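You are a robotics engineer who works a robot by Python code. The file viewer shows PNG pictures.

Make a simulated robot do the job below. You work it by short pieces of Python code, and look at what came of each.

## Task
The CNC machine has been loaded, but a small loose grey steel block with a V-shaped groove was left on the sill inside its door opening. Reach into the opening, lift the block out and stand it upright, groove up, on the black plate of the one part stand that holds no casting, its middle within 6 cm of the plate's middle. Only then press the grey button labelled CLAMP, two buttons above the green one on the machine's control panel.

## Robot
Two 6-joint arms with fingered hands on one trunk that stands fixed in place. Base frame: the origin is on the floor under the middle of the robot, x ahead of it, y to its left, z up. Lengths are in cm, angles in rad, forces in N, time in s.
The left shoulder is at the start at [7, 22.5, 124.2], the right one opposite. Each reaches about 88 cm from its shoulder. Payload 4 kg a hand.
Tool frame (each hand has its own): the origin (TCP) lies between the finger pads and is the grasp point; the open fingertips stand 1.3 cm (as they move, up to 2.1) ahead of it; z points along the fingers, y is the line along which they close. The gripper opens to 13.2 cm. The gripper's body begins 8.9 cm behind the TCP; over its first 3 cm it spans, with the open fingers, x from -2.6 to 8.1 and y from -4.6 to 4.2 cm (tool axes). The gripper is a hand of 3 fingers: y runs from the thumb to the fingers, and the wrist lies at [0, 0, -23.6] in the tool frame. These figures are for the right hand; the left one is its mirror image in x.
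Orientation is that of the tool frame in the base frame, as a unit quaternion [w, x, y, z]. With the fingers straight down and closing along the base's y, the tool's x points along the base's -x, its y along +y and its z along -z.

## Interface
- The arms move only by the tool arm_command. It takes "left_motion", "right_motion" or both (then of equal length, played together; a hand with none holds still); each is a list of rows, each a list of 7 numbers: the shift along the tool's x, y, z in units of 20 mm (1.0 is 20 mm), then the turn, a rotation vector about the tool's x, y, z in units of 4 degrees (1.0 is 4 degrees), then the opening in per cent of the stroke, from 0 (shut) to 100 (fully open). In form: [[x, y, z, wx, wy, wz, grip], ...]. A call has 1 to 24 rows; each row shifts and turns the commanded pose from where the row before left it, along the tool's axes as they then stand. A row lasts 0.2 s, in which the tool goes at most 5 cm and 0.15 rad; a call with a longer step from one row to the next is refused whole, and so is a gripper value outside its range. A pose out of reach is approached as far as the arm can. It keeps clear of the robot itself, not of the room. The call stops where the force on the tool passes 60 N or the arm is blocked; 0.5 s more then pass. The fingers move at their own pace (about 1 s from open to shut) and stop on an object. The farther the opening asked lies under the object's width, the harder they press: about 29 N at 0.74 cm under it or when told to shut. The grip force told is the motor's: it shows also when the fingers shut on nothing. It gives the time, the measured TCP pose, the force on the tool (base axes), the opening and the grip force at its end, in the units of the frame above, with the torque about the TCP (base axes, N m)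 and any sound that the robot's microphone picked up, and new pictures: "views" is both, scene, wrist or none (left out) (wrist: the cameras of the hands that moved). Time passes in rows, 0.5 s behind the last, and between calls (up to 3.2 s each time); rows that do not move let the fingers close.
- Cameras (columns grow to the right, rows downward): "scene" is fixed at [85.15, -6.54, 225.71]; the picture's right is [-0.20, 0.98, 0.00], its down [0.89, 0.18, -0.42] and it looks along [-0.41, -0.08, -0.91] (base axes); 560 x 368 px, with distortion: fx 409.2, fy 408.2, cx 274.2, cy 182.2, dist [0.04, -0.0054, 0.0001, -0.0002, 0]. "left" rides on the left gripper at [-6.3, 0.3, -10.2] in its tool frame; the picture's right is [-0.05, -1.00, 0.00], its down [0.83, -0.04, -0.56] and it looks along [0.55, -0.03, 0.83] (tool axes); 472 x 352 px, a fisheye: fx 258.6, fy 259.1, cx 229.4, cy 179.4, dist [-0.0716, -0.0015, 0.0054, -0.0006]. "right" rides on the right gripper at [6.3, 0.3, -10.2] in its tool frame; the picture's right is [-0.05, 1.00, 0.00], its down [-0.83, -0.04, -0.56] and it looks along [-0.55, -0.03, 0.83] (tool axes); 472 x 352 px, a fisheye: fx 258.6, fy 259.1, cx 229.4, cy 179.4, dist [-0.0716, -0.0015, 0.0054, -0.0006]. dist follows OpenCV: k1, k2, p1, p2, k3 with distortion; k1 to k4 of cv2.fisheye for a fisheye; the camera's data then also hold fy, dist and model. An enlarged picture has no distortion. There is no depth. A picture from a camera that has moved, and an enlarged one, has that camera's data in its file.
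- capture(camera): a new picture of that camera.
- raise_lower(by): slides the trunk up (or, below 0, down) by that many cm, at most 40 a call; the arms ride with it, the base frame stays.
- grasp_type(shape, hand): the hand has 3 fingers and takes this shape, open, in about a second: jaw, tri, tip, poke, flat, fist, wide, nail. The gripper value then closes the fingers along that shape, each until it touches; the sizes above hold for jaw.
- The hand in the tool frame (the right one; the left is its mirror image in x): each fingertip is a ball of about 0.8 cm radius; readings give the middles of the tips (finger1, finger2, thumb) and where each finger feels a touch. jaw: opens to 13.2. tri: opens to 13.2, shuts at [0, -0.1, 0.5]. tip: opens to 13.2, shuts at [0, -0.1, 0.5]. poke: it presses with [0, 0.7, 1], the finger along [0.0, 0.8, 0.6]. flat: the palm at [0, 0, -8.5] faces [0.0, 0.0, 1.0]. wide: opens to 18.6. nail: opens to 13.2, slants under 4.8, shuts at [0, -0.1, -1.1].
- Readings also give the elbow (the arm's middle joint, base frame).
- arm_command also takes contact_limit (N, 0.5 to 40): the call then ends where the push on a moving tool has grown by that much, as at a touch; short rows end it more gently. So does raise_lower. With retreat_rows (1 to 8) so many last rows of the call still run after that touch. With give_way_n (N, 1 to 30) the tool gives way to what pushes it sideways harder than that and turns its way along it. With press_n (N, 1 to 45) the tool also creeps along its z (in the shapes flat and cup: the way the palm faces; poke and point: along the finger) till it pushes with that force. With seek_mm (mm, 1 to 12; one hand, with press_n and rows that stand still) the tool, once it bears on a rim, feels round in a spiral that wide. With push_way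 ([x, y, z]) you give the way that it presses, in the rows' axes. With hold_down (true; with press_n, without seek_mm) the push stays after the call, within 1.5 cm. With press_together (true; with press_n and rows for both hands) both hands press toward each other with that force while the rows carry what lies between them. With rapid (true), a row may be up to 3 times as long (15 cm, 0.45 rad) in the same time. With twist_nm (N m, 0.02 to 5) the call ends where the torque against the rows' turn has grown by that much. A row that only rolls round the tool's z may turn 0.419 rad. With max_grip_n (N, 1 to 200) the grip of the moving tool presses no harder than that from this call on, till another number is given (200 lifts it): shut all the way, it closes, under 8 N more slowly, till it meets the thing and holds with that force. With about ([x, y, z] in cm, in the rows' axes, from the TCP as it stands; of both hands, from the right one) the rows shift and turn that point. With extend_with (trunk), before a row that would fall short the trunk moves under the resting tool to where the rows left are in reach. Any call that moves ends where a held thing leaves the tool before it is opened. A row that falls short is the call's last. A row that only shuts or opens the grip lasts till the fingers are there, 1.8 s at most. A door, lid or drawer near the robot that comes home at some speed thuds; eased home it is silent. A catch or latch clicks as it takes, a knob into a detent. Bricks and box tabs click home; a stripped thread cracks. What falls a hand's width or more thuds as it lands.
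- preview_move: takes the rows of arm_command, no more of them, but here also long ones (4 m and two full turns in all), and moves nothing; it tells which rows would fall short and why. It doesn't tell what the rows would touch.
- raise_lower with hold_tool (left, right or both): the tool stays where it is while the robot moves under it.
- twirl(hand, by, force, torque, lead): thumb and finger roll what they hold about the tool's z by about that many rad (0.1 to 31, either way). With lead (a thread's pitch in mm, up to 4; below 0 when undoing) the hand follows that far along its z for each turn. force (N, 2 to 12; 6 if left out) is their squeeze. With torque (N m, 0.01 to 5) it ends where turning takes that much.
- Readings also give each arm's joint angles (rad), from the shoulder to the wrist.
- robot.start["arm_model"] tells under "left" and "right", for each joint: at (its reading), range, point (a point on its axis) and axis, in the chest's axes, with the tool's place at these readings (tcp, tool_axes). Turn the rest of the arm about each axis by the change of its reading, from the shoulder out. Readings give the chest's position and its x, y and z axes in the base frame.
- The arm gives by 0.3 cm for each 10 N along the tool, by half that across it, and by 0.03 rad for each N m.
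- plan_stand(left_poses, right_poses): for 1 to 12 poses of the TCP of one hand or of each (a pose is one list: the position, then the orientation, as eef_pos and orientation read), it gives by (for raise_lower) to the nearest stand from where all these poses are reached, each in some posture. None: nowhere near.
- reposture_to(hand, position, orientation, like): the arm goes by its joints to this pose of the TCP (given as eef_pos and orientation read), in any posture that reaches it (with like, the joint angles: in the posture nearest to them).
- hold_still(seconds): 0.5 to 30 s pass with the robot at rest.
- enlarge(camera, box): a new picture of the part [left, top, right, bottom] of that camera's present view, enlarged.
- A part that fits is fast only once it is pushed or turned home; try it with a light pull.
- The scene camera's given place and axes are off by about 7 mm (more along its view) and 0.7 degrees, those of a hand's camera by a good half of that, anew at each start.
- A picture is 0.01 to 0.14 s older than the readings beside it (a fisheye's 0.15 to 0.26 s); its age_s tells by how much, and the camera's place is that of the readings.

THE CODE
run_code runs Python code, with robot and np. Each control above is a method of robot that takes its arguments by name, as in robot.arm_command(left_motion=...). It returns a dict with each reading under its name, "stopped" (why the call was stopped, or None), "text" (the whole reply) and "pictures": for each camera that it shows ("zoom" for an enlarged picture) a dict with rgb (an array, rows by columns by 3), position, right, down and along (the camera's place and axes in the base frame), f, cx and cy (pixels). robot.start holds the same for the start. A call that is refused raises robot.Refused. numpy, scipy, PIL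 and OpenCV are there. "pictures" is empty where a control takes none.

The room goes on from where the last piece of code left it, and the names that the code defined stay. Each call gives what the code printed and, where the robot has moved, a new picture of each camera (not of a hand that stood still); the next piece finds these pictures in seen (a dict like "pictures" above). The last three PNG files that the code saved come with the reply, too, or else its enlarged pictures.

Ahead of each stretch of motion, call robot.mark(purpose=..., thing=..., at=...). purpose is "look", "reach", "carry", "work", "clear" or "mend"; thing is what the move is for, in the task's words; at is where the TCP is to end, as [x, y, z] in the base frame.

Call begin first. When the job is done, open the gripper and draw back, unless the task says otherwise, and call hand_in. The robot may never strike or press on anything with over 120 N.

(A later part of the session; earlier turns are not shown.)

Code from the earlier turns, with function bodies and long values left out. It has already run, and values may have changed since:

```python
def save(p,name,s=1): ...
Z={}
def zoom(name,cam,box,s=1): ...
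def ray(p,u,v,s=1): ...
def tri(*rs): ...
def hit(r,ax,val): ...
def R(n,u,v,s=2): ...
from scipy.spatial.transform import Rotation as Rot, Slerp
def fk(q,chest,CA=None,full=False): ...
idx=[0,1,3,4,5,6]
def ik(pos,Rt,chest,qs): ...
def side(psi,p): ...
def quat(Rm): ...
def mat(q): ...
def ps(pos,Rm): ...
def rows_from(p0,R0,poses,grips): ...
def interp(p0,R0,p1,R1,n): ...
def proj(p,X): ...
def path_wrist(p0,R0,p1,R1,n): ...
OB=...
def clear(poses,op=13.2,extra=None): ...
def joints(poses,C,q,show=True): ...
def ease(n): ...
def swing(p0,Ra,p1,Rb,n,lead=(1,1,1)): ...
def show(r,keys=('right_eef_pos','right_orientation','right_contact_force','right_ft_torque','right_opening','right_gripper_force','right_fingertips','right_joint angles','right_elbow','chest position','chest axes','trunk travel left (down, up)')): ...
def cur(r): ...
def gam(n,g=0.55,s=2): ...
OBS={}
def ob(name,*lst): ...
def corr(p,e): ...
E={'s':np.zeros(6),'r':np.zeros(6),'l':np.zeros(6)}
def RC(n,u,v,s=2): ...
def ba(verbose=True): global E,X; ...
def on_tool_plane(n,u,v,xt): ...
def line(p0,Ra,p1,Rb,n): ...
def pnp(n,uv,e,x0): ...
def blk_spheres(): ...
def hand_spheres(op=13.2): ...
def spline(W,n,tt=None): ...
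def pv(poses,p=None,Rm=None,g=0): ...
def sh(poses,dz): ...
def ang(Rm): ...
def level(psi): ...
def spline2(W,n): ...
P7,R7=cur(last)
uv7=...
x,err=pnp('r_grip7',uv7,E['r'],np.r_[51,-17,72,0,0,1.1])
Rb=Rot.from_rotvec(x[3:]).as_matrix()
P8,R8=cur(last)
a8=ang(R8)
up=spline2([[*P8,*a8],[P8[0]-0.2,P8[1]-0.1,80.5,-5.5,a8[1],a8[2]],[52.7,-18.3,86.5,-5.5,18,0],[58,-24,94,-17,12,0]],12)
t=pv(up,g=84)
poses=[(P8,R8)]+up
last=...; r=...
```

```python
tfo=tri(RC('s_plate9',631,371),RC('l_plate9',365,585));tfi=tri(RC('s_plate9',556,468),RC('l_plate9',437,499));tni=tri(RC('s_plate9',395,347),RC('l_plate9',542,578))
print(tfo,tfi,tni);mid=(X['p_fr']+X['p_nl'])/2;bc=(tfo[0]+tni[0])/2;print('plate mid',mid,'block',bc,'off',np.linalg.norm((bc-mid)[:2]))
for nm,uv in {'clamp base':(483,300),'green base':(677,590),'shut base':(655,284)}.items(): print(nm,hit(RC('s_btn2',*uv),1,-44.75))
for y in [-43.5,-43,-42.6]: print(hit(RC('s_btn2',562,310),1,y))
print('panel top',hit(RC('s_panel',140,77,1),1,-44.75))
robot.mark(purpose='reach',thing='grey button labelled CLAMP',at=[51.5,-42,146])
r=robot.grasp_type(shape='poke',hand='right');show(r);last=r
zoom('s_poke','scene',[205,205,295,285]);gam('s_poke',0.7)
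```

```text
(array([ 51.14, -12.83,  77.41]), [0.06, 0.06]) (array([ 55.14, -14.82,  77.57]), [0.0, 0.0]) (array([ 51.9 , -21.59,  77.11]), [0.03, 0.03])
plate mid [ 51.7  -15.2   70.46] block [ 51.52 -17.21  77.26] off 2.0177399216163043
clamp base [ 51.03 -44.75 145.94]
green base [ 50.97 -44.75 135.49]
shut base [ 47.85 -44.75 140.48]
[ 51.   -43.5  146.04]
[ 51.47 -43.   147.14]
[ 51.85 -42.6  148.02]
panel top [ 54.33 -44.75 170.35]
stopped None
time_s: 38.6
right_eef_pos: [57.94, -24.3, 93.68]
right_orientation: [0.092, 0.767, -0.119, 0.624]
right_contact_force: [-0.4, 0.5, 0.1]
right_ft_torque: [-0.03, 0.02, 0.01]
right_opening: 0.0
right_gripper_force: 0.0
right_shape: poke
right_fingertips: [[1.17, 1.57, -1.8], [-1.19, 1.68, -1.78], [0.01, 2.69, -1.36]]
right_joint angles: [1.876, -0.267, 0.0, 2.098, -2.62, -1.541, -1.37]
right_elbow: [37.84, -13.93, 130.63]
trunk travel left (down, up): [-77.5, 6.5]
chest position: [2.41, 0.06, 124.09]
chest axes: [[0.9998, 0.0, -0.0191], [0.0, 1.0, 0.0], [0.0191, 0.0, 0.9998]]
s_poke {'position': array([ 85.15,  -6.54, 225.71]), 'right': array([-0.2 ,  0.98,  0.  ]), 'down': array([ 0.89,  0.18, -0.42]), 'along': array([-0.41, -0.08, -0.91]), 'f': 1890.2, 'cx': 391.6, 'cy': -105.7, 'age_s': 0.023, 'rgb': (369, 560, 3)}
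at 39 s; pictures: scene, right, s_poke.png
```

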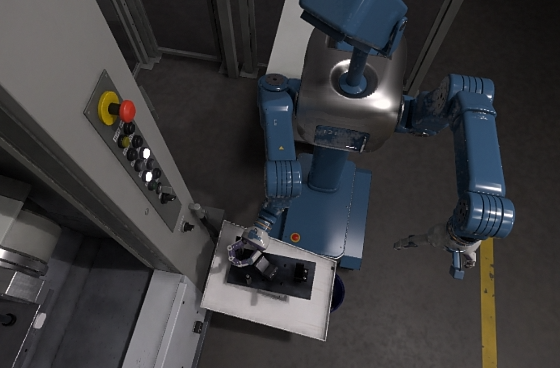

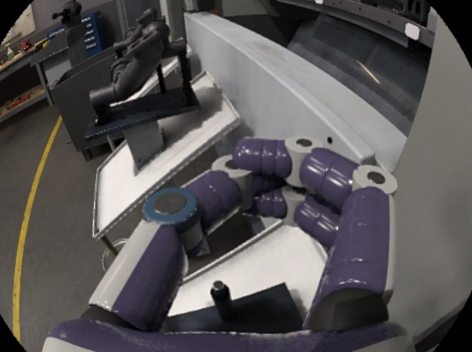

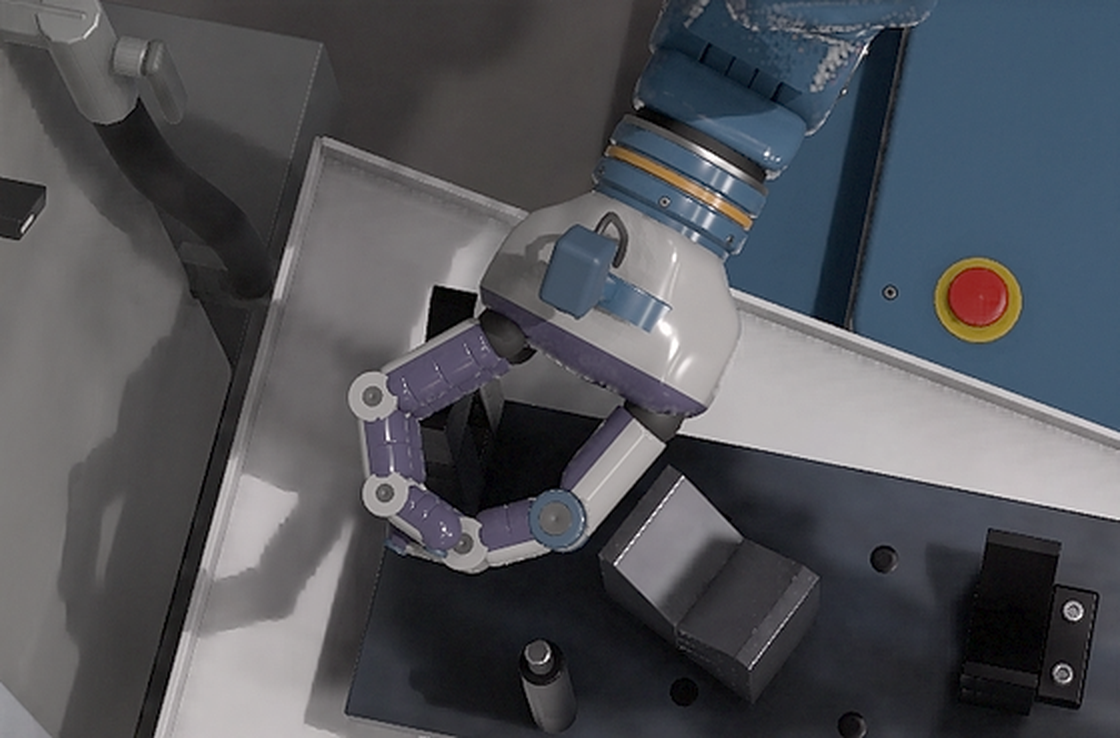

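```python
print(last['text'])
P9,R9=cur(last);a9=ang(R9)
OB['panel']=([44.5,-45,120],[54.5,-43.2,172]);OB['key']=([46.5,-45,127],[49.5,-40.3,138]);OB['rot']=([47,-45,125],[53,-41,133]);OB['estop']=([46,-45,161],[53,-38.5,170])
for pit in [-5,-10,-15]:
  for psi in [-85,-90]:
    Rp=side(psi,pit);T=np.array([51,-37.3,146])-Rp@[0,0.06,0.52]
    go=spline2([[*P9,*a9],[62,-31,111,-44,2,0],[57,-35.7,133,-72,pit,0],[*T,psi,pit,0]],20)
    fin=[(T+[0,-5.8,0],Rp)]
    q=joints(go+fin,np.array(last['chest position'])+[2.3,0,-1],np.array(last['right_joint angles']),False)
    print(pit,psi,pv(go+fin,g=100)[:220],clear(go,4),q[idx])
```

```text
time_s: 38.6
left_eef_pos: [54.84, 22.53, 137.91]
left_orientation: [-0.002, 0.0, 1.0, 0.0]
left_contact_force: [0.4, -0.2, 0.2]
left_ft_torque: [0.05, 0.01, 0.01]
left_opening: 13.2
left_gripper_force: 0.1
left_shape: jaw
left_fingertips: [[-1.16, 7.4, 0.47], [1.2, 7.36, 0.47], [0.05, -7.41, 0.35]]
left_joint angles: [2.777, 0.0, 0.0, 1.004, 0.0, -1.756, 1.571]
left_elbow: [21.42, 22.48, 153.15]
right_eef_pos: [57.94, -24.3, 93.68]
right_orientation: [0.092, 0.767, -0.119, 0.624]
right_contact_force: [-0.4, 0.5, 0.1]
right_ft_torque: [-0.03, 0.02, 0.01]
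right_opening: 0.0
right_gripper_force: 0.0
right_shape: poke
right_fingertips: [[1.17, 1.57, -1.8], [-1.19, 1.68, -1.78], [0.01, 2.69, -1.36]]
right_joint angles: [1.876, -0.267, 0.0, 2.098, -2.62, -1.541, -1.37]
right_elbow: [37.84, -13.93, 130.63]
trunk travel left (down, up): [-77.5, 6.5]
chest position: [2.41, 0.06, 124.09]
chest axes: [[0.9998, 0.0, -0.0191], [0.0, 1.0, 0.0], [0.0191, 0.0, 0.9998]]
-5 -85 right hand would fall short: row 6, 7, 8, 9, 10, 11, 12, 13, 14, 15, 16, 17, 18, 19, 20, 21 (row 6: the arm would meet the robot's body; short by 1.8 cm and 0.052 rad; another posture of the arm reaches the last pose; wi {'pillar': (6.0, 19), 'tall': (8.0, 0), 'panel': (4.5, 19), 'key': (2.6, 16), 'rot': (3.0, 13)} [ 2.94 -0.12  1.78 -1.57 -1.5  -2.72]
-5 -90 right hand would fall short: row 6, 7, 8, 9, 10, 11, 12, 13, 14, 15, 16, 17, 18, 19, 20, 21 (row 6: the arm would meet the robot's body; short by 2.0 cm and 0.052 rad; another posture of the arm reaches the last pose; wi {'pillar': (6.1, 16), 'tall': (8.0, 0), 'panel': (4.6, 16), 'key': (2.6, 15), 'rot': (2.9, 13)} [ 2.88 -0.11  1.7  -1.54 -1.59 -2.75]
-10 -85 right hand would fall short: row 6, 7, 8, 9, 10, 11, 12, 13, 14, 15, 16, 17, 18, 19, 20, 21 (row 6: the arm would meet the robot's body; short by 2.1 cm and 0.052 rad; another posture of the arm reaches the last pose; wi {'pillar': (5.9, 19), 'tall': (8.0, 0), 'panel': (4.4, 19), 'key': (2.6, 16), 'rot': (2.9, 13)} [ 2.92 -0.11  1.82 -1.66 -1.55 -2.65]
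-10 -90 right hand would fall short: row 6, 7, 8, 9, 10, 11, 12, 13, 14, 15, 16, 17, 18, 19, 20, 21 (row 6: the arm would meet the robot's body; short by 2.2 cm and 0.052 rad; another posture of the arm reaches the last pose; wi {'pillar': (6.0, 16), 'tall': (8.0, 0), 'panel': (4.5, 16), 'key': (2.6, 15), 'rot': (2.9, 13)} [ 2.86 -0.11  1.74 -1.62 -1.63 -2.69]
-15 -85 right hand would fall short: row 6, 7, 8, 9, 10, 11, 12, 13, 14, 15, 16, 17, 18, 19, 20, 21 (row 6: the arm would meet the robot's body; short by 2.2 cm and 0.052 rad; another posture of the arm reaches the last pose; wi {'pillar': (5.8, 19), 'tall': (8.0, 0), 'panel': (4.3, 19), 'key': (2.5, 16), 'rot': (2.9, 13)} [ 2.89 -0.1   1.86 -1.74 -1.6  -2.59]
-15 -90 right hand would fall short: row 6, 7, 8, 9, 10, 11, 12, 13, 14, 15, 16, 17, 18, 19, 20, 21 (row 6: the arm would meet the robot's body; short by 2.3 cm and 0.07 rad; another posture of the arm reaches the last pose; wit {'pillar': (5.9, 16), 'tall': (8.0, 0), 'panel': (4.4, 16), 'key': (2.5, 15), 'rot': (2.8, 13)} [ 2.83 -0.09  1.78 -1.71 -1.68 -2.64]
at 39 s; pictures: scene
```

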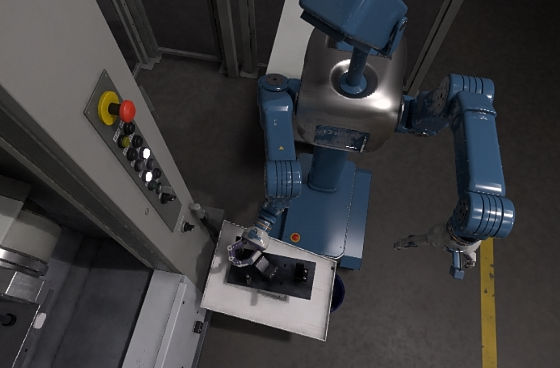

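```python
Cn=np.array(last['chest position'])+[2.35,0,-0.6]
qa,e=ik(P9,R9,Cn,np.array(last['right_joint angles']));print(qa,e)
def jswing(qa,qb,n,bump=np.zeros(7)):
    t=np.arange(1,n+1)/n;t=0.35*t+0.65*(3*t*t-2*t**3)
    return [fk(qa+(qb-qa)*s+bump*np.sin(np.pi*s),Cn) for s in t]
for pit,psi,yy in [(-10,-90,-37.5),(-10,-90,-38.5),(-15,-92,-38.5),(-15,-90,-38)]:
    Rp=side(psi,pit);T=np.array([51,yy,146])-Rp@[0,0.06,0.52]
    qb,e=ik(T,Rp,Cn,np.array([2.86,-.2,0,1.7,-1.6,-1.6,-2.7]))
    for bump in [np.zeros(7),np.array([-.1,0,0,-.25,0,0,0])]:
        go=jswing(qa,qb,21,bump);fin=[(T+[0,-43.2-yy,0],Rp)]
        print(pit,psi,yy,qb[idx],pv(go+fin,g=100)[:200],clear(go,4))
print(np.array([np.r_[p,ang(r)] for p,r in go]))
```

```text
[ 1.87 -0.27  0.    2.11 -2.61 -1.54 -1.36] 1.466187948604798e-07
-10 -90 -37.5 [ 2.86 -0.29  1.72 -1.44 -1.6  -2.71] right hand would fall short: row 12, 13, 14, 15, 16, 17, 18, 19, 20, 21, 22 (row 12: the arm would meet the robot's body; short by 0.5 cm and 0.017 rad; another posture of the arm reaches the last pos {'pillar': (5.8, 17), 'tall': (8.4, 0), 'panel': (4.3, 17), 'key': (3.5, 15), 'rot': (4.1, 13)}
-10 -90 -37.5 [ 2.86 -0.29  1.72 -1.44 -1.6  -2.71] right hand would fall short: row 14, 15, 16, 17, 18, 19, 20, 21, 22 (row 14: the arm would meet the robot's body; short by 3.6 cm and 0.087 rad; another posture of the arm reaches the last pose; with  {'pillar': (5.9, 20), 'tall': (8.3, 0), 'panel': (4.4, 20), 'key': (5.2, 17), 'rot': (7.3, 14)}
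-10 -90 -38.5 [ 2.86 -0.26  1.73 -1.47 -1.61 -2.7 ] every row is in reach {'pillar': (4.9, 19), 'tall': (8.4, 0), 'panel': (3.4, 19), 'key': (3.0, 16), 'rot': (3.6, 13)}
-10 -90 -38.5 [ 2.86 -0.26  1.73 -1.47 -1.61 -2.7 ] every row is in reach {'pillar': (4.9, 20), 'tall': (8.3, 0), 'panel': (3.4, 20), 'key': (4.7, 17), 'rot': (6.7, 14)}
-15 -92 -38.5 [ 2.81 -0.24  1.73 -1.55 -1.69 -2.66] every row is in reach {'pillar': (4.9, 18), 'tall': (8.3, 0), 'panel': (3.4, 18), 'key': (3.0, 16), 'rot': (3.8, 13)}
-15 -92 -38.5 [ 2.81 -0.24  1.73 -1.55 -1.69 -2.66] every row is in reach {'pillar': (4.9, 20), 'tall': (8.3, 0), 'panel': (3.4, 20), 'key': (4.6, 17), 'rot': (6.6, 14)}
-15 -90 -38 [ 2.83 -0.27  1.76 -1.54 -1.64 -2.65] every row is in reach {'pillar': (5.3, 18), 'tall': (8.3, 0), 'panel': (3.8, 18), 'key': (3.2, 16), 'rot': (4.0, 13)}
-15 -90 -38 [ 2.83 -0.27  1.76 -1.54 -1.64 -2.65] every row is in reach {'pillar': (5.3, 20), 'tall': (8.3, 0), 'panel': (3.8, 20), 'key': (4.8, 17), 'rot': (6.9, 14)}
[[ 59.05 -24.55  94.86 -18.18   9.55   0.31]
 [ 60.5  -24.88  96.54 -19.58   6.49   1.23]
 [ 62.16 -25.31  98.71 -21.4    2.8    2.21]
 [ 63.9  -25.82 101.37 -23.7   -1.35   3.09]
 [ 65.56 -26.41 104.46 -26.5   -5.75   3.75]
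 [ 67.01 -27.07 107.93 -29.87 -10.16   4.07]
 [ 68.12 -27.81 111.68 -33.82 -14.36   3.98]
 [ 68.81 -28.62 115.6  -38.35 -18.1    3.49]
 [ 69.   -29.48 119.58 -43.4  -21.21   2.67]
 [ 68.7  -30.39 123.48 -48.82 -23.53   1.65]
 [ 67.9  -31.32 127.21 -54.43 -25.01   0.57]
 [ 66.67 -32.26 130.67 -60.02 -25.66  -0.42]
 [ 65.08 -33.16 133.8  -65.37 -25.58  -1.21]
 [ 63.21 -34.02 136.56 -70.34 -24.87  -1.72]
 [ 61.18 -34.81 138.93 -74.81 -23.7   -1.95]
 [ 59.08 -35.52 140.9  -78.73 -22.23  -1.91]
 [ 57.02 -36.12 142.5  -82.09 -20.59  -1.65]
 [ 55.11 -36.62 143.76 -84.88 -18.92  -1.25]
 [ 53.43 -37.01 144.72 -87.12 -17.36  -0.8 ]
 [ 52.06 -37.3  145.41 -88.82 -16.02  -0.36]
 [ 51.06 -37.5  145.87 -90.   -15.     0.  ]]
at 39 s; pictures: scene
```

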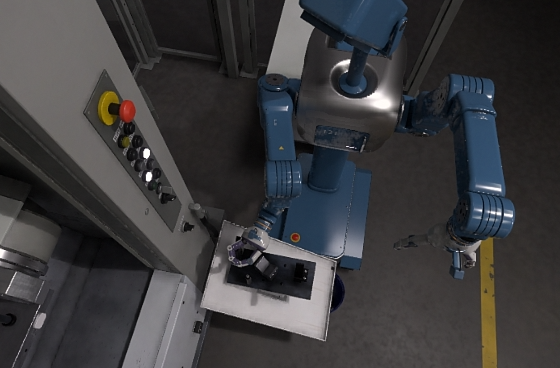

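```python
Rp=side(-90,-15);T=np.array([51,-38.2,146])-Rp@[0,0.06,0.52]
qb,e=ik(T,Rp,Cn,np.array([2.86,-.2,0,1.7,-1.6,-1.6,-2.7]))
go=jswing(qa,qb,22,np.array([-.06,0,0,-.13,0,0,0]));t=pv(go+[(T+[0,-5.2,0],Rp)],g=100);print(t,clear(go,4))
if t.startswith('every'):
    robot.mark(purpose='reach',thing='grey button labelled CLAMP',at=[float(v) for v in T])
    r=robot.arm_command(right_motion=rows_from(P9,R9,go,[100]*22),views='both');show(r);last=r
    zoom('r_btn','right',[120,20,340,240]);gam('r_btn',0.7)
    zoom('s_btn3','scene',[115,125,205,200],2)
```

```text
every row is in reach {'pillar': (5.1, 21), 'tall': (8.2, 0), 'panel': (3.6, 21), 'key': (4.0, 17), 'rot': (5.4, 14)}
stopped None
time_s: 44.2
right_eef_pos: [50.89, -37.69, 145.85]
right_orientation: [0.56, 0.431, -0.432, 0.56]
right_contact_force: [0.0, -1.1, 0.3]
right_ft_torque: [0.03, -0.02, -0.01]
right_opening: 0.0
right_gripper_force: 0.0
right_shape: poke
right_fingertips: [[1.21, 1.63, -1.97], [-1.12, 1.59, -1.99], [0.03, 2.69, -1.73]]
right_joint angles: [2.848, -0.271, 0.0, 1.772, -1.532, -1.642, -2.635]
right_elbow: [18.7, -13.9, 153.25]
right joints allow a turn about the tool's z of: [5.585, -0.349]
trunk travel left (down, up): [-77.5, 6.5]
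chest position: [2.41, 0.06, 124.09]
chest axes: [[0.9998, 0.0, -0.0192], [0.0, 1.0, 0.0], [0.0192, 0.0, 0.9998]]
r_btn {'position': array([ 50.68, -26.24, 149.41]), 'right': array([-1.  , -0.01, -0.05]), 'down': array([ 0.05,  0.32, -0.94]), 'along': array([ 0.03, -0.95, -0.32]), 'f': 418.0, 'cx': 234.2, 'cy': 352.4, 'age_s': 0.213, 'rgb': (472, 472, 3)}
s_btn3 {'position': array([ 85.15,  -6.54, 225.71]), 'right': array([-0.2 ,  0.98,  0.  ]), 'down': array([ 0.89,  0.18, -0.42]), 'along': array([-0.41, -0.08, -0.91]), 'f': 2013.9, 'cx': 839.1, 'cy': 281.5, 'age_s': 0.032, 'rgb': (369, 560, 3)}
at 44 s; pictures: scene, right, r_btn.png, s_btn3.png
```

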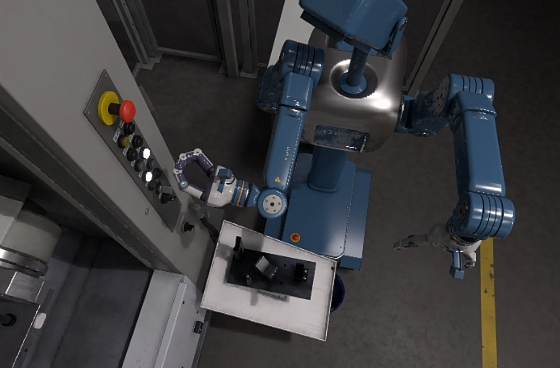

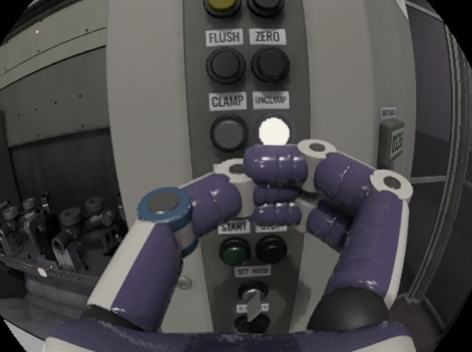

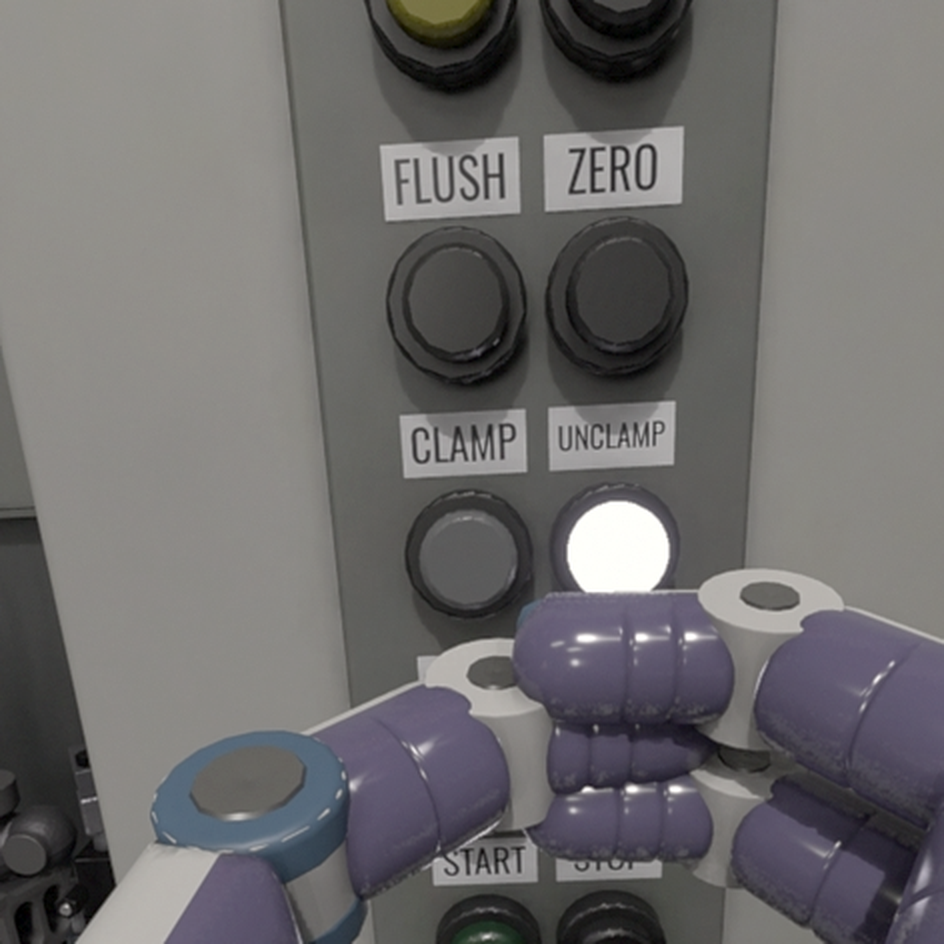

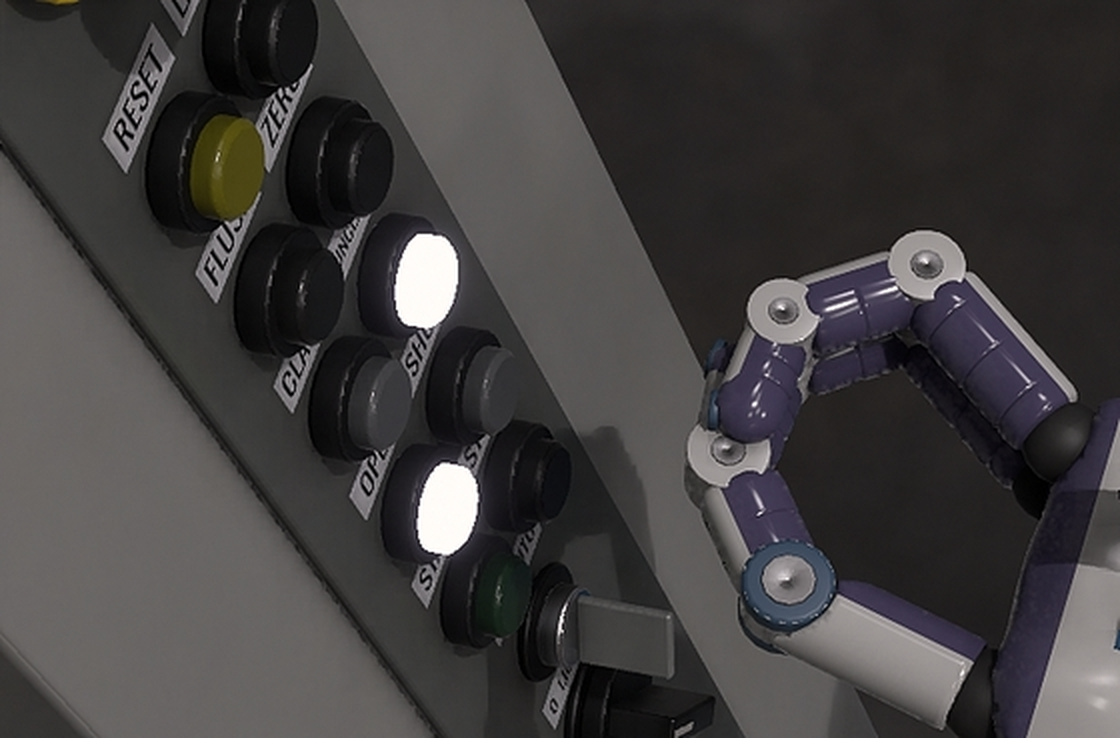

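```python
ob('cl_tl',('r_btn',400,416),('s_btn3',275,391));ob('cl_bl',('r_btn',404,478),('s_btn3',292,413))
ob('fl_tl',('r_btn',380,145),('s_btn3',198,278));ob('fl_bl',('r_btn',386,221),('s_btn3',216,303))
ob('clamp',('r_btn',468,560),('s_btn3',389,406));ob('flush',('r_btn',456,298),('s_btn3',321,295))
for k in ['cl_tl','cl_bl','fl_tl','fl_bl','clamp','flush']: print(k,*tri(*[RC(*o) for o in OBS[k]]))
ba(False);print(E)
for k in ['cl_tl','cl_bl','fl_tl','fl_bl','clamp','flush','pan_bn','pan_bf']: print(k,*tri(*[RC(*o) for o in OBS[k]]))
print('unclamp',hit(RC('r_btn',618,550),1,X['clamp'][1]),'cap edge',hit(RC('r_btn',420,560),1,X['clamp'][1]),hit(RC('r_btn',516,560),1,X['clamp'][1]))
print('uncorrected',hit(R('r_btn',468,560),1,X['clamp'][1]))
```

```text
cl_tl [ 52.43 -44.57 149.25] [0.14, 0.14]
cl_bl [ 52.4  -44.63 148.  ] [0.08, 0.08]
fl_tl [ 52.43 -44.56 154.18] [0.12, 0.12]
fl_bl [ 52.39 -44.64 152.92] [0.08, 0.08]
clamp [ 51.09 -43.38 146.36] [0.09, 0.09]
flush [ 51.05 -43.37 151.33] [0.07, 0.07]
{'s': array([-0.55, -0.22, -0.13,  0.  , -0.  , -0.  ]), 'r': array([ 0.2 ,  0.27, -0.6 , -0.  ,  0.  , -0.  ]), 'l': array([-0.27, -0.11, -0.81, -0.  , -0.01, -0.  ])}
cl_tl [ 52.2  -44.44 149.38] [0.04, 0.04]
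cl_bl [ 52.16 -44.49 148.13] [0.02, 0.02]
fl_tl [ 52.19 -44.43 154.35] [0.04, 0.04]
fl_bl [ 52.15 -44.51 153.09] [0.01, 0.01]
clamp [ 50.84 -43.25 146.46] [0.0, 0.0]
flush [ 50.8  -43.24 151.47] [0.01, 0.01]
pan_bn [ 44.55 -44.71 107.51] [0.1, 0.02, 0.1]
pan_bf [ 53.82 -44.58 107.83] [0.0, 0.0]
unclamp [ 47.69 -43.25 146.51] cap edge [ 51.85 -43.25 146.51] [ 49.83 -43.25 146.41]
uncorrected [ 51.07 -43.25 146.71]
at 44 s; pictures: none, as the robot has not moved
```

```python
BTN=np.array([50.95,-43.3,146.45])
P10,R10=cur(last);T2=BTN+[0,4.2,0]-Rp@[0,0.06,0.52]
poses=line(P10,R10,T2,R10,4)
r=robot.arm_command(right_motion=rows_from(P10,R10,poses,[0]*4),views='wrist');show(r);last=r
zoom('s_btn4','scene',[115,125,205,200],2)
```

```text
stopped None
time_s: 45.2
right_eef_pos: [51.16, -38.6, 146.47]
right_orientation: [0.56, 0.431, -0.432, 0.561]
right_contact_force: [0.1, -0.2, -0.1]
right_ft_torque: [-0.03, 0.0, 0.0]
right_opening: 0.0
right_gripper_force: 0.1
right_shape: poke
right_fingertips: [[1.21, 1.63, -1.97], [-1.12, 1.59, -1.99], [0.03, 2.69, -1.73]]
right_joint angles: [2.848, -0.234, 0.0, 1.765, -1.567, -1.649, -2.644]
right_elbow: [18.96, -14.87, 153.34]
right joints allow a turn about the tool's z of: [5.585, -0.349]
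trunk travel left (down, up): [-77.5, 6.5]
chest position: [2.36, 0.1, 124.18]
chest axes: [[0.9998, 0.0, -0.0191], [0.0, 1.0, 0.0001], [0.0191, -0.0001, 0.9998]]
s_btn4 {'position': array([ 85.15,  -6.54, 225.71]), 'right': array([-0.2 ,  0.98,  0.  ]), 'down': array([ 0.89,  0.18, -0.42]), 'along': array([-0.41, -0.08, -0.91]), 'f': 2013.9, 'cx': 839.1, 'cy': 281.5, 'age_s': 0.05, 'rgb': (369, 560, 3)}
at 45 s; pictures: scene, right, s_btn4.png
```

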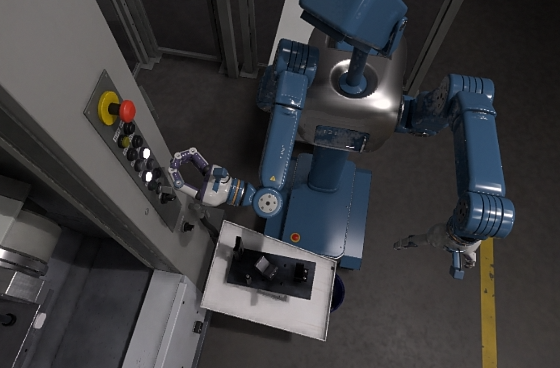

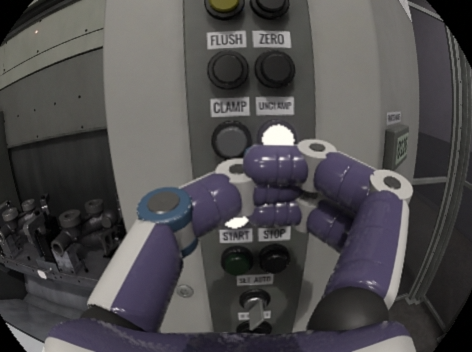

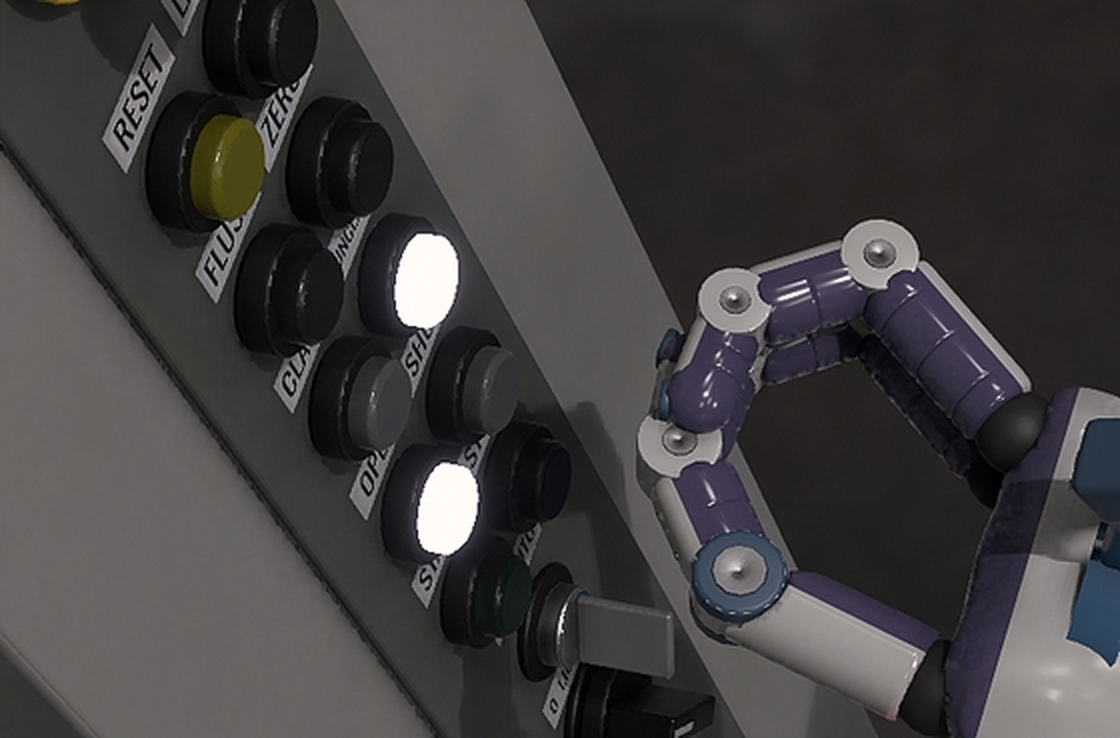

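```python
robot.mark(purpose='mend',thing='grey button labelled CLAMP',at=[51.2,-38.6,146.5])
r=robot.grasp_type(shape='jaw',hand='right');show(r);last=r
P11,R11=cur(last);tip=np.array(last['right_fingertips'][1])
Rq=side(-75,-15)
T3=BTN+[0,0.8+1.5,0]-Rq@tip;print(T3)
app=line(P11,R11,T3,Rq,7)
print(pv(app+[(T3+[0,-2.6,0],Rq)],g=100),clear(app,13.2))
print(np.array([p+r_@tip for p,r_ in app]))
```

```text
stopped None
time_s: 46.1
right_eef_pos: [51.16, -38.59, 146.43]
right_orientation: [0.56, 0.431, -0.432, 0.561]
right_contact_force: [-0.6, 1.0, -0.4]
right_ft_torque: [-0.03, -0.01, 0.02]
right_opening: 12.92
right_gripper_force: 0.0
right_shape: jaw
right_fingertips: [[1.24, 6.81, 0.74], [-1.18, 7.1, 0.57], [0.01, -6.79, 0.71]]
right_joint angles: [2.848, -0.234, 0.0, 1.765, -1.567, -1.649, -2.642]
right_elbow: [18.96, -14.87, 153.34]
trunk travel left (down, up): [-77.5, 6.5]
chest position: [2.37, 0.11, 124.18]
chest axes: [[0.9998, 0.0, -0.0191], [0.0, 1.0, 0.0], [0.0191, 0.0, 0.9998]]
[ 57.59 -38.34 147.44]
every row is in reach {'pillar': (2.6, 6), 'panel': (1.1, 6), 'key': (6.5, 1)}
[[ 44.72 -39.6  145.52]
 [ 45.69 -39.83 145.67]
 [ 46.84 -40.1  145.84]
 [ 48.06 -40.38 146.03]
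 [ 49.24 -40.64 146.2 ]
 [ 50.25 -40.85 146.35]
 [ 50.95 -41.   146.45]]
at 46 s; pictures: scene, right
```

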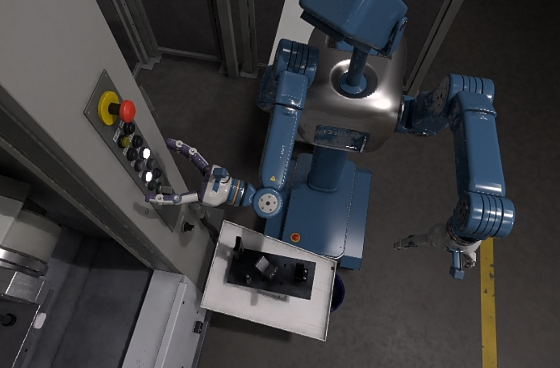

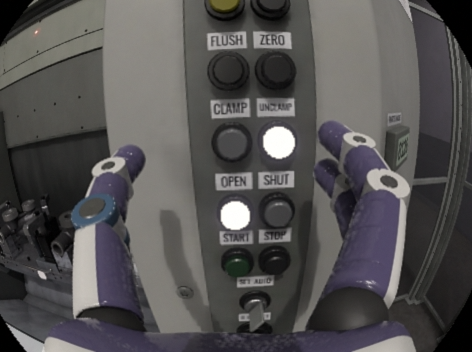

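```python
tip=np.array([-1.2,7.39,0.52])
T3=BTN+[0,0.8+1.7,0]-Rq@tip
app=line(P11,R11,T3,Rq,7)
robot.mark(purpose='reach',thing='grey button labelled CLAMP',at=[float(v) for v in T3])
r=robot.arm_command(right_motion=rows_from(P11,R11,app,[100]*7),views='wrist');show(r);last=r
P12,R12=cur(last);print([P12+R12@np.array(t) for t in last['right_fingertips']])
zoom('r_btn5','right',[270,90,410,230]);gam('r_btn5',0.7)
zoom('s_btn5','scene',[120,140,180,190],2)
for n in ['r_btn5','s_btn5']:
    print(n,'btn',2*proj(corr(Z[n],E[n[0]]),BTN)+.5,'tips',[2*proj(corr(Z[n],E[n[0]]),P12+R12@np.array(t))+.5 for t in last['right_fingertips'][:2]])
```

```text
stopped None
time_s: 48.0
right_eef_pos: [57.82, -38.13, 147.49]
right_orientation: [0.483, 0.482, -0.37, 0.631]
right_contact_force: [-0.3, 0.3, -0.4]
right_ft_torque: [0.03, 0.0, 0.01]
right_opening: 13.17
right_gripper_force: 0.1
right_shape: jaw
right_fingertips: [[1.23, 7.45, 0.47], [-1.18, 7.42, 0.51], [-0.06, -7.46, 0.34]]
right_joint angles: [2.834, -0.211, 0.0, 1.719, -1.719, -1.435, -2.604]
right_elbow: [19.63, -15.52, 153.68]
right joints allow a turn about the tool's z of: [5.585, -0.349]
trunk travel left (down, up): [-77.5, 6.5]
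chest position: [2.38, 0.12, 124.18]
chest axes: [[0.9998, 0.0, -0.0193], [0.0, 1.0, 0.0], [0.0193, 0.0, 0.9998]]
[array([ 50.66, -40.2 , 148.79]), array([ 50.87, -40.83, 146.48]), array([ 65.11, -36.52, 147.53])]
r_btn5 {'position': array([ 54.61, -27.16, 150.76]), 'right': array([-0.96, -0.27, -0.05]), 'down': array([-0.04,  0.32, -0.95]), 'along': array([ 0.28, -0.91, -0.32]), 'f': 592.1, 'cx': -94.1, 'cy': 300.6, 'age_s': 0.202, 'rgb': (472, 472, 3)}
s_btn5 {'position': array([ 85.15,  -6.54, 225.71]), 'right': array([-0.2 ,  0.98,  0.  ]), 'down': array([ 0.89,  0.18, -0.42]), 'along': array([-0.41, -0.08, -0.91]), 'f': 3022.4, 'cx': 1193.1, 'cy': 311.3, 'age_s': 0.054, 'rgb': (369, 560, 3)}
r_btn5 btn [414.2  504.72] tips [array([529.98, 357.05]), array([463.86, 557.47])]
s_btn5 btn [445.15 392.44] tips [array([610.12, 338.78]), array([606.18, 416.25])]
at 48 s; pictures: scene, right, r_btn5.png, s_btn5.png
```

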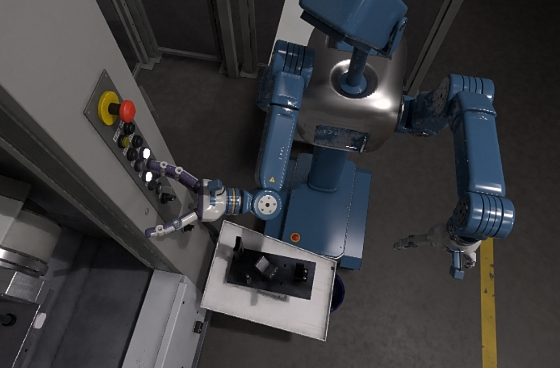

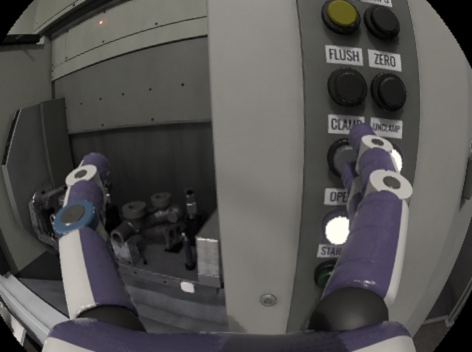

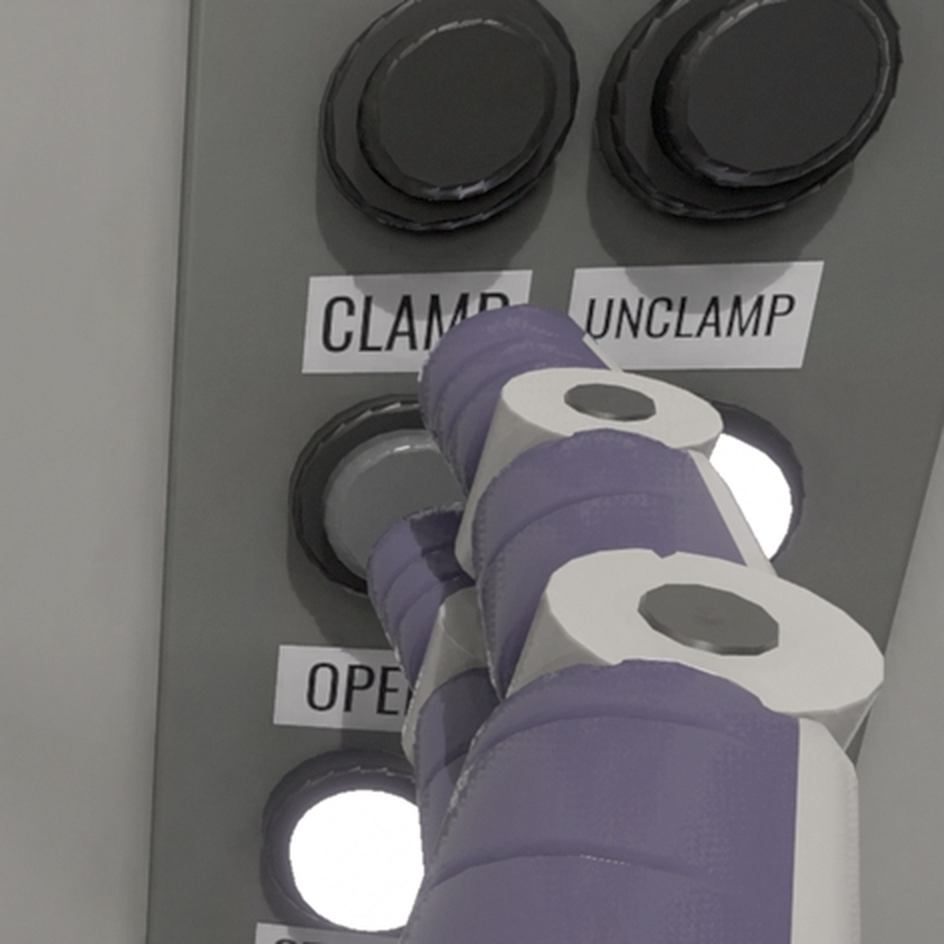

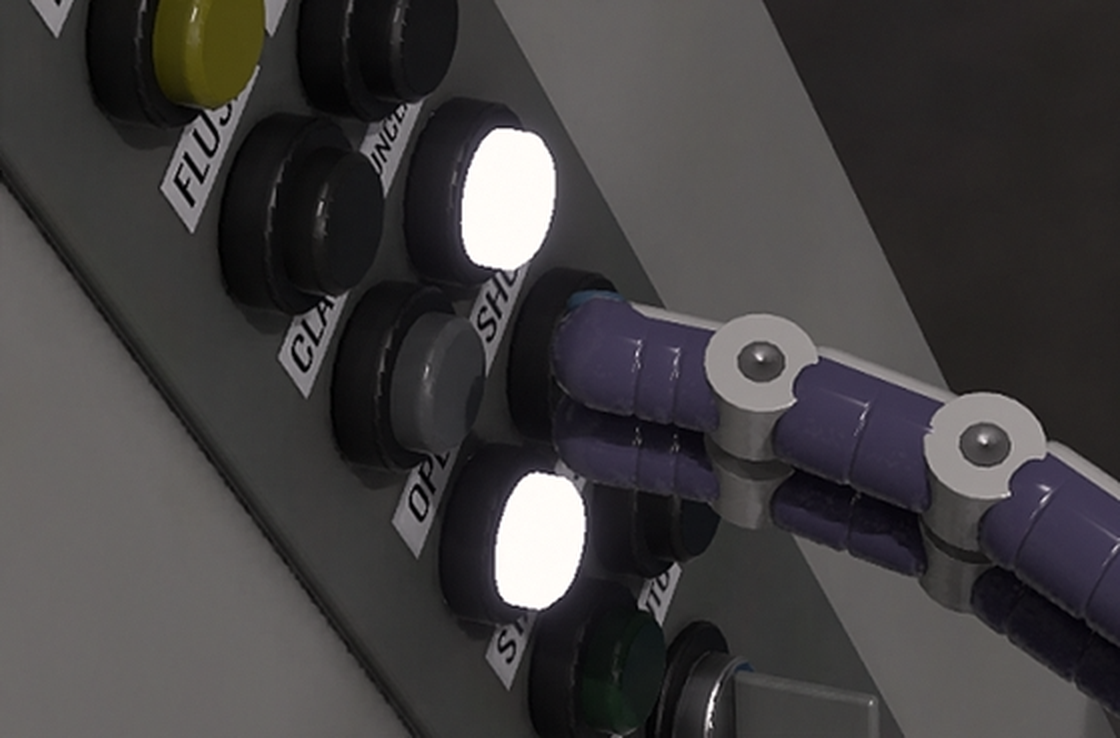

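```python
ds=np.cumsum([.45,.45,.35,.25]+[.15]*9)
poses=[(P12+[0,-d,0],R12) for d in ds]
robot.mark(purpose='work',thing='grey button labelled CLAMP',at=[float(v) for v in P12+[0,-2.2,0]])
r=robot.arm_command(right_motion=rows_from(P12,R12,poses,[100]*len(poses)),contact_limit=10,views='both');show(r);last=r
P13,R13=cur(last);print([P13+R13@np.array(t) for t in last['right_fingertips']])
zoom('r_btn6','right',[270,90,410,230]);gam('r_btn6',0.7)
zoom('s_btn6','scene',[120,140,180,190],2)
```

```text
stopped stopped in row 13 (right hand): the force on the tool changed by as much as was asked; the commanded pose now lies on the row's line, as far along as the tool got
time_s: 51.2
right_eef_pos: [57.71, -40.15, 147.33]
right_orientation: [0.488, 0.479, -0.376, 0.625]
right_contact_force: [0.1, 4.0, -0.3]
right_ft_torque: [0.09, -0.02, -0.25]
right_opening: 13.18
right_gripper_force: 0.0
right_shape: jaw
right_fingertips: [[1.23, 7.45, 0.47], [-1.18, 7.42, 0.51], [-0.06, -7.46, 0.34]]
right_touch: [-, [-1.58, 8.21, 1.07], -]
right_joint angles: [2.824, -0.14, 0.0, 1.717, -1.778, -1.466, -2.602]
right_elbow: [19.78, -17.95, 153.67]
right joints allow a turn about the tool's z of: [5.585, -0.349]
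trunk travel left (down, up): [-77.5, 6.5]
chest position: [2.43, 0.24, 124.17]
chest axes: [[0.9998, 0.0, -0.0193], [0.0, 1.0, -0.0014], [0.0193, 0.0014, 0.9998]]
heard: click
stopped in row 13 (right hand): the force on the tool changed by as much as was asked; the commanded pose now lies on the row's line, as far along as the tool got
[array([ 50.51, -42.08, 148.62]), array([ 50.7 , -42.71, 146.3 ]), array([ 65.03, -38.69, 147.38])]
r_btn6 {'position': array([ 54.69, -29.07, 150.8 ]), 'right': array([-0.97, -0.25, -0.05]), 'down': array([-0.03,  0.32, -0.95]), 'along': array([ 0.26, -0.91, -0.32]), 'f': 592.1, 'cx': -94.1, 'cy': 300.6, 'age_s': 0.214, 'rgb': (472, 472, 3)}
s_btn6 {'position': array([ 85.15,  -6.54, 225.71]), 'right': array([-0.2 ,  0.98,  0.  ]), 'down': array([ 0.89,  0.18, -0.42]), 'along': array([-0.41, -0.08, -0.91]), 'f': 3022.4, 'cx': 1193.1, 'cy': 311.3, 'age_s': 0.033, 'rgb': (369, 560, 3)}
at 51 s; pictures: scene, right, r_btn6.png, s_btn6.png
```

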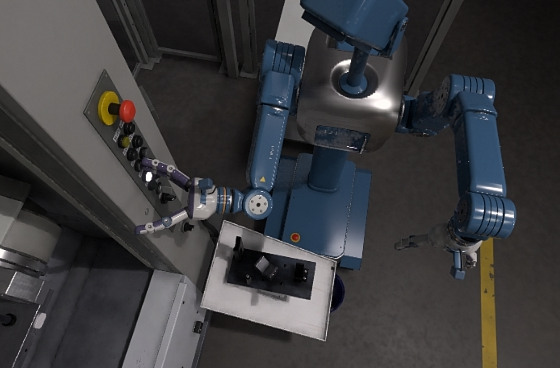

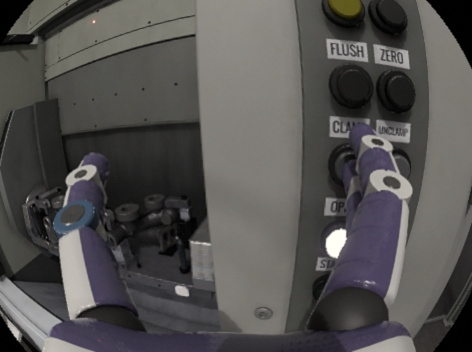

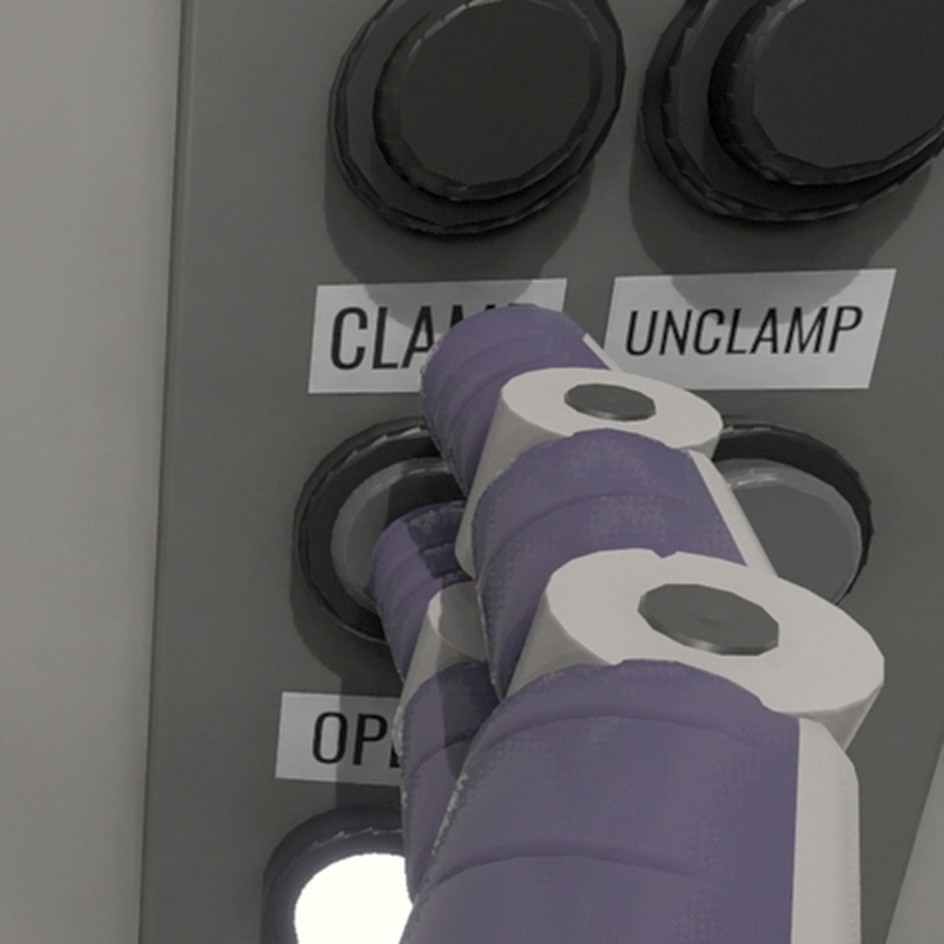

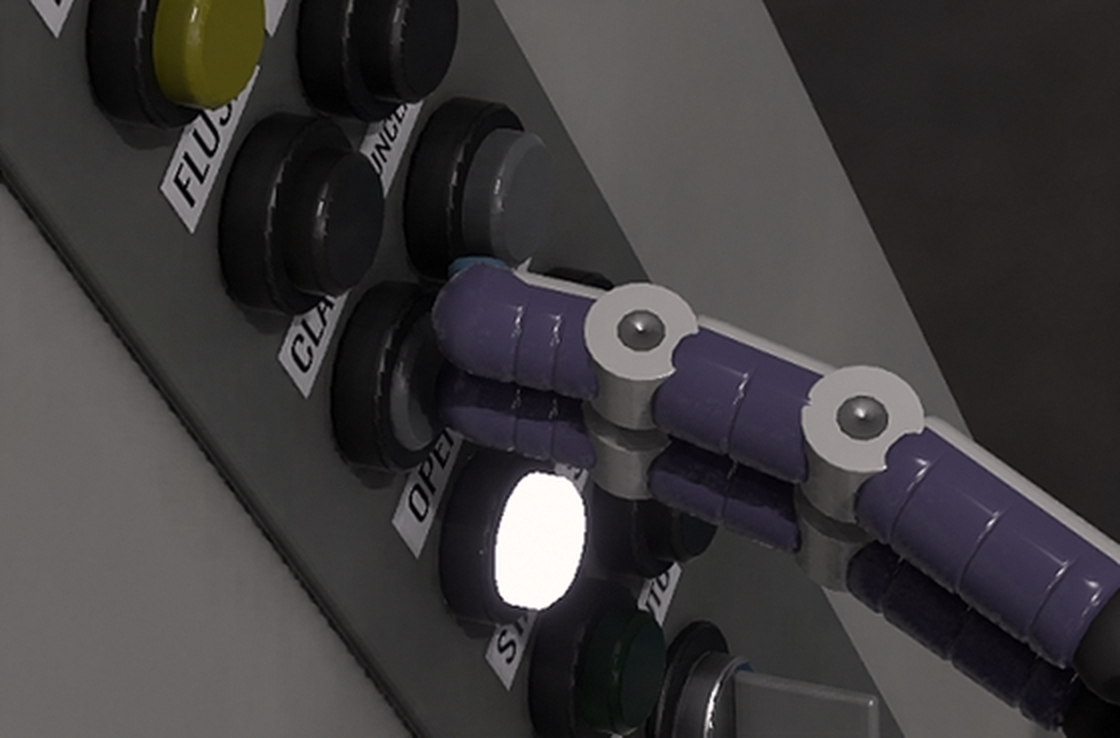

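```python
a13=ang(R13)
for end in [[68,-24,141,-36,-5,0],[70,-25,141,-36,-5,0],[69,-27,142,-42,-8,0]]:
    back=spline2([[*P13,*a13],[*(P13+[0.5,2.5,0]),a13[0]+2,a13[1],a13[2]],end],12)
    t=pv(back,g=100);print(end,t[:150],clear(back[-1:],13.2),clear(back[1:],13.2))
    if t.startswith('every'): break
if t.startswith('every'):
    robot.mark(purpose='clear',thing='grey button labelled CLAMP',at=[float(v) for v in end[:3]])
    r=robot.arm_command(right_motion=rows_from(P13,R13,back,[100]*12),views='both');show(r);last=r
    zoom('s_btn7','scene',[105,115,180,205],2)
    zoom('s_plate10','scene',[220,230,322,305]);gam('s_plate10',0.6)
```

```text
[68, -24, 141, -36, -5, 0] right hand would fall short: row 5, 6, 7, 8, 9 (row 5: the arm would meet the robot's body; short by 1.7 cm and 0.052 rad; the last pose is in reach w {} {'pillar': (3.1, 0), 'panel': (1.6, 0), 'key': (7.0, 0)}
[70, -25, 141, -36, -5, 0] right hand would fall short: row 5, 6, 7, 8 (row 5: the arm would meet the robot's body; short by 1.4 cm and 0.035 rad; the last pose is in reach with {} {'pillar': (3.1, 0), 'panel': (1.6, 0), 'key': (7.0, 0)}
[69, -27, 142, -42, -8, 0] right hand would fall short: row 6, 7, 8, 9 (row 6: the arm would meet the robot's body; short by 2.1 cm and 0.07 rad; the last pose is in reach with  {} {'pillar': (2.9, 0), 'panel': (1.4, 0), 'key': (6.9, 0)}
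at 51 s; pictures: scene
```

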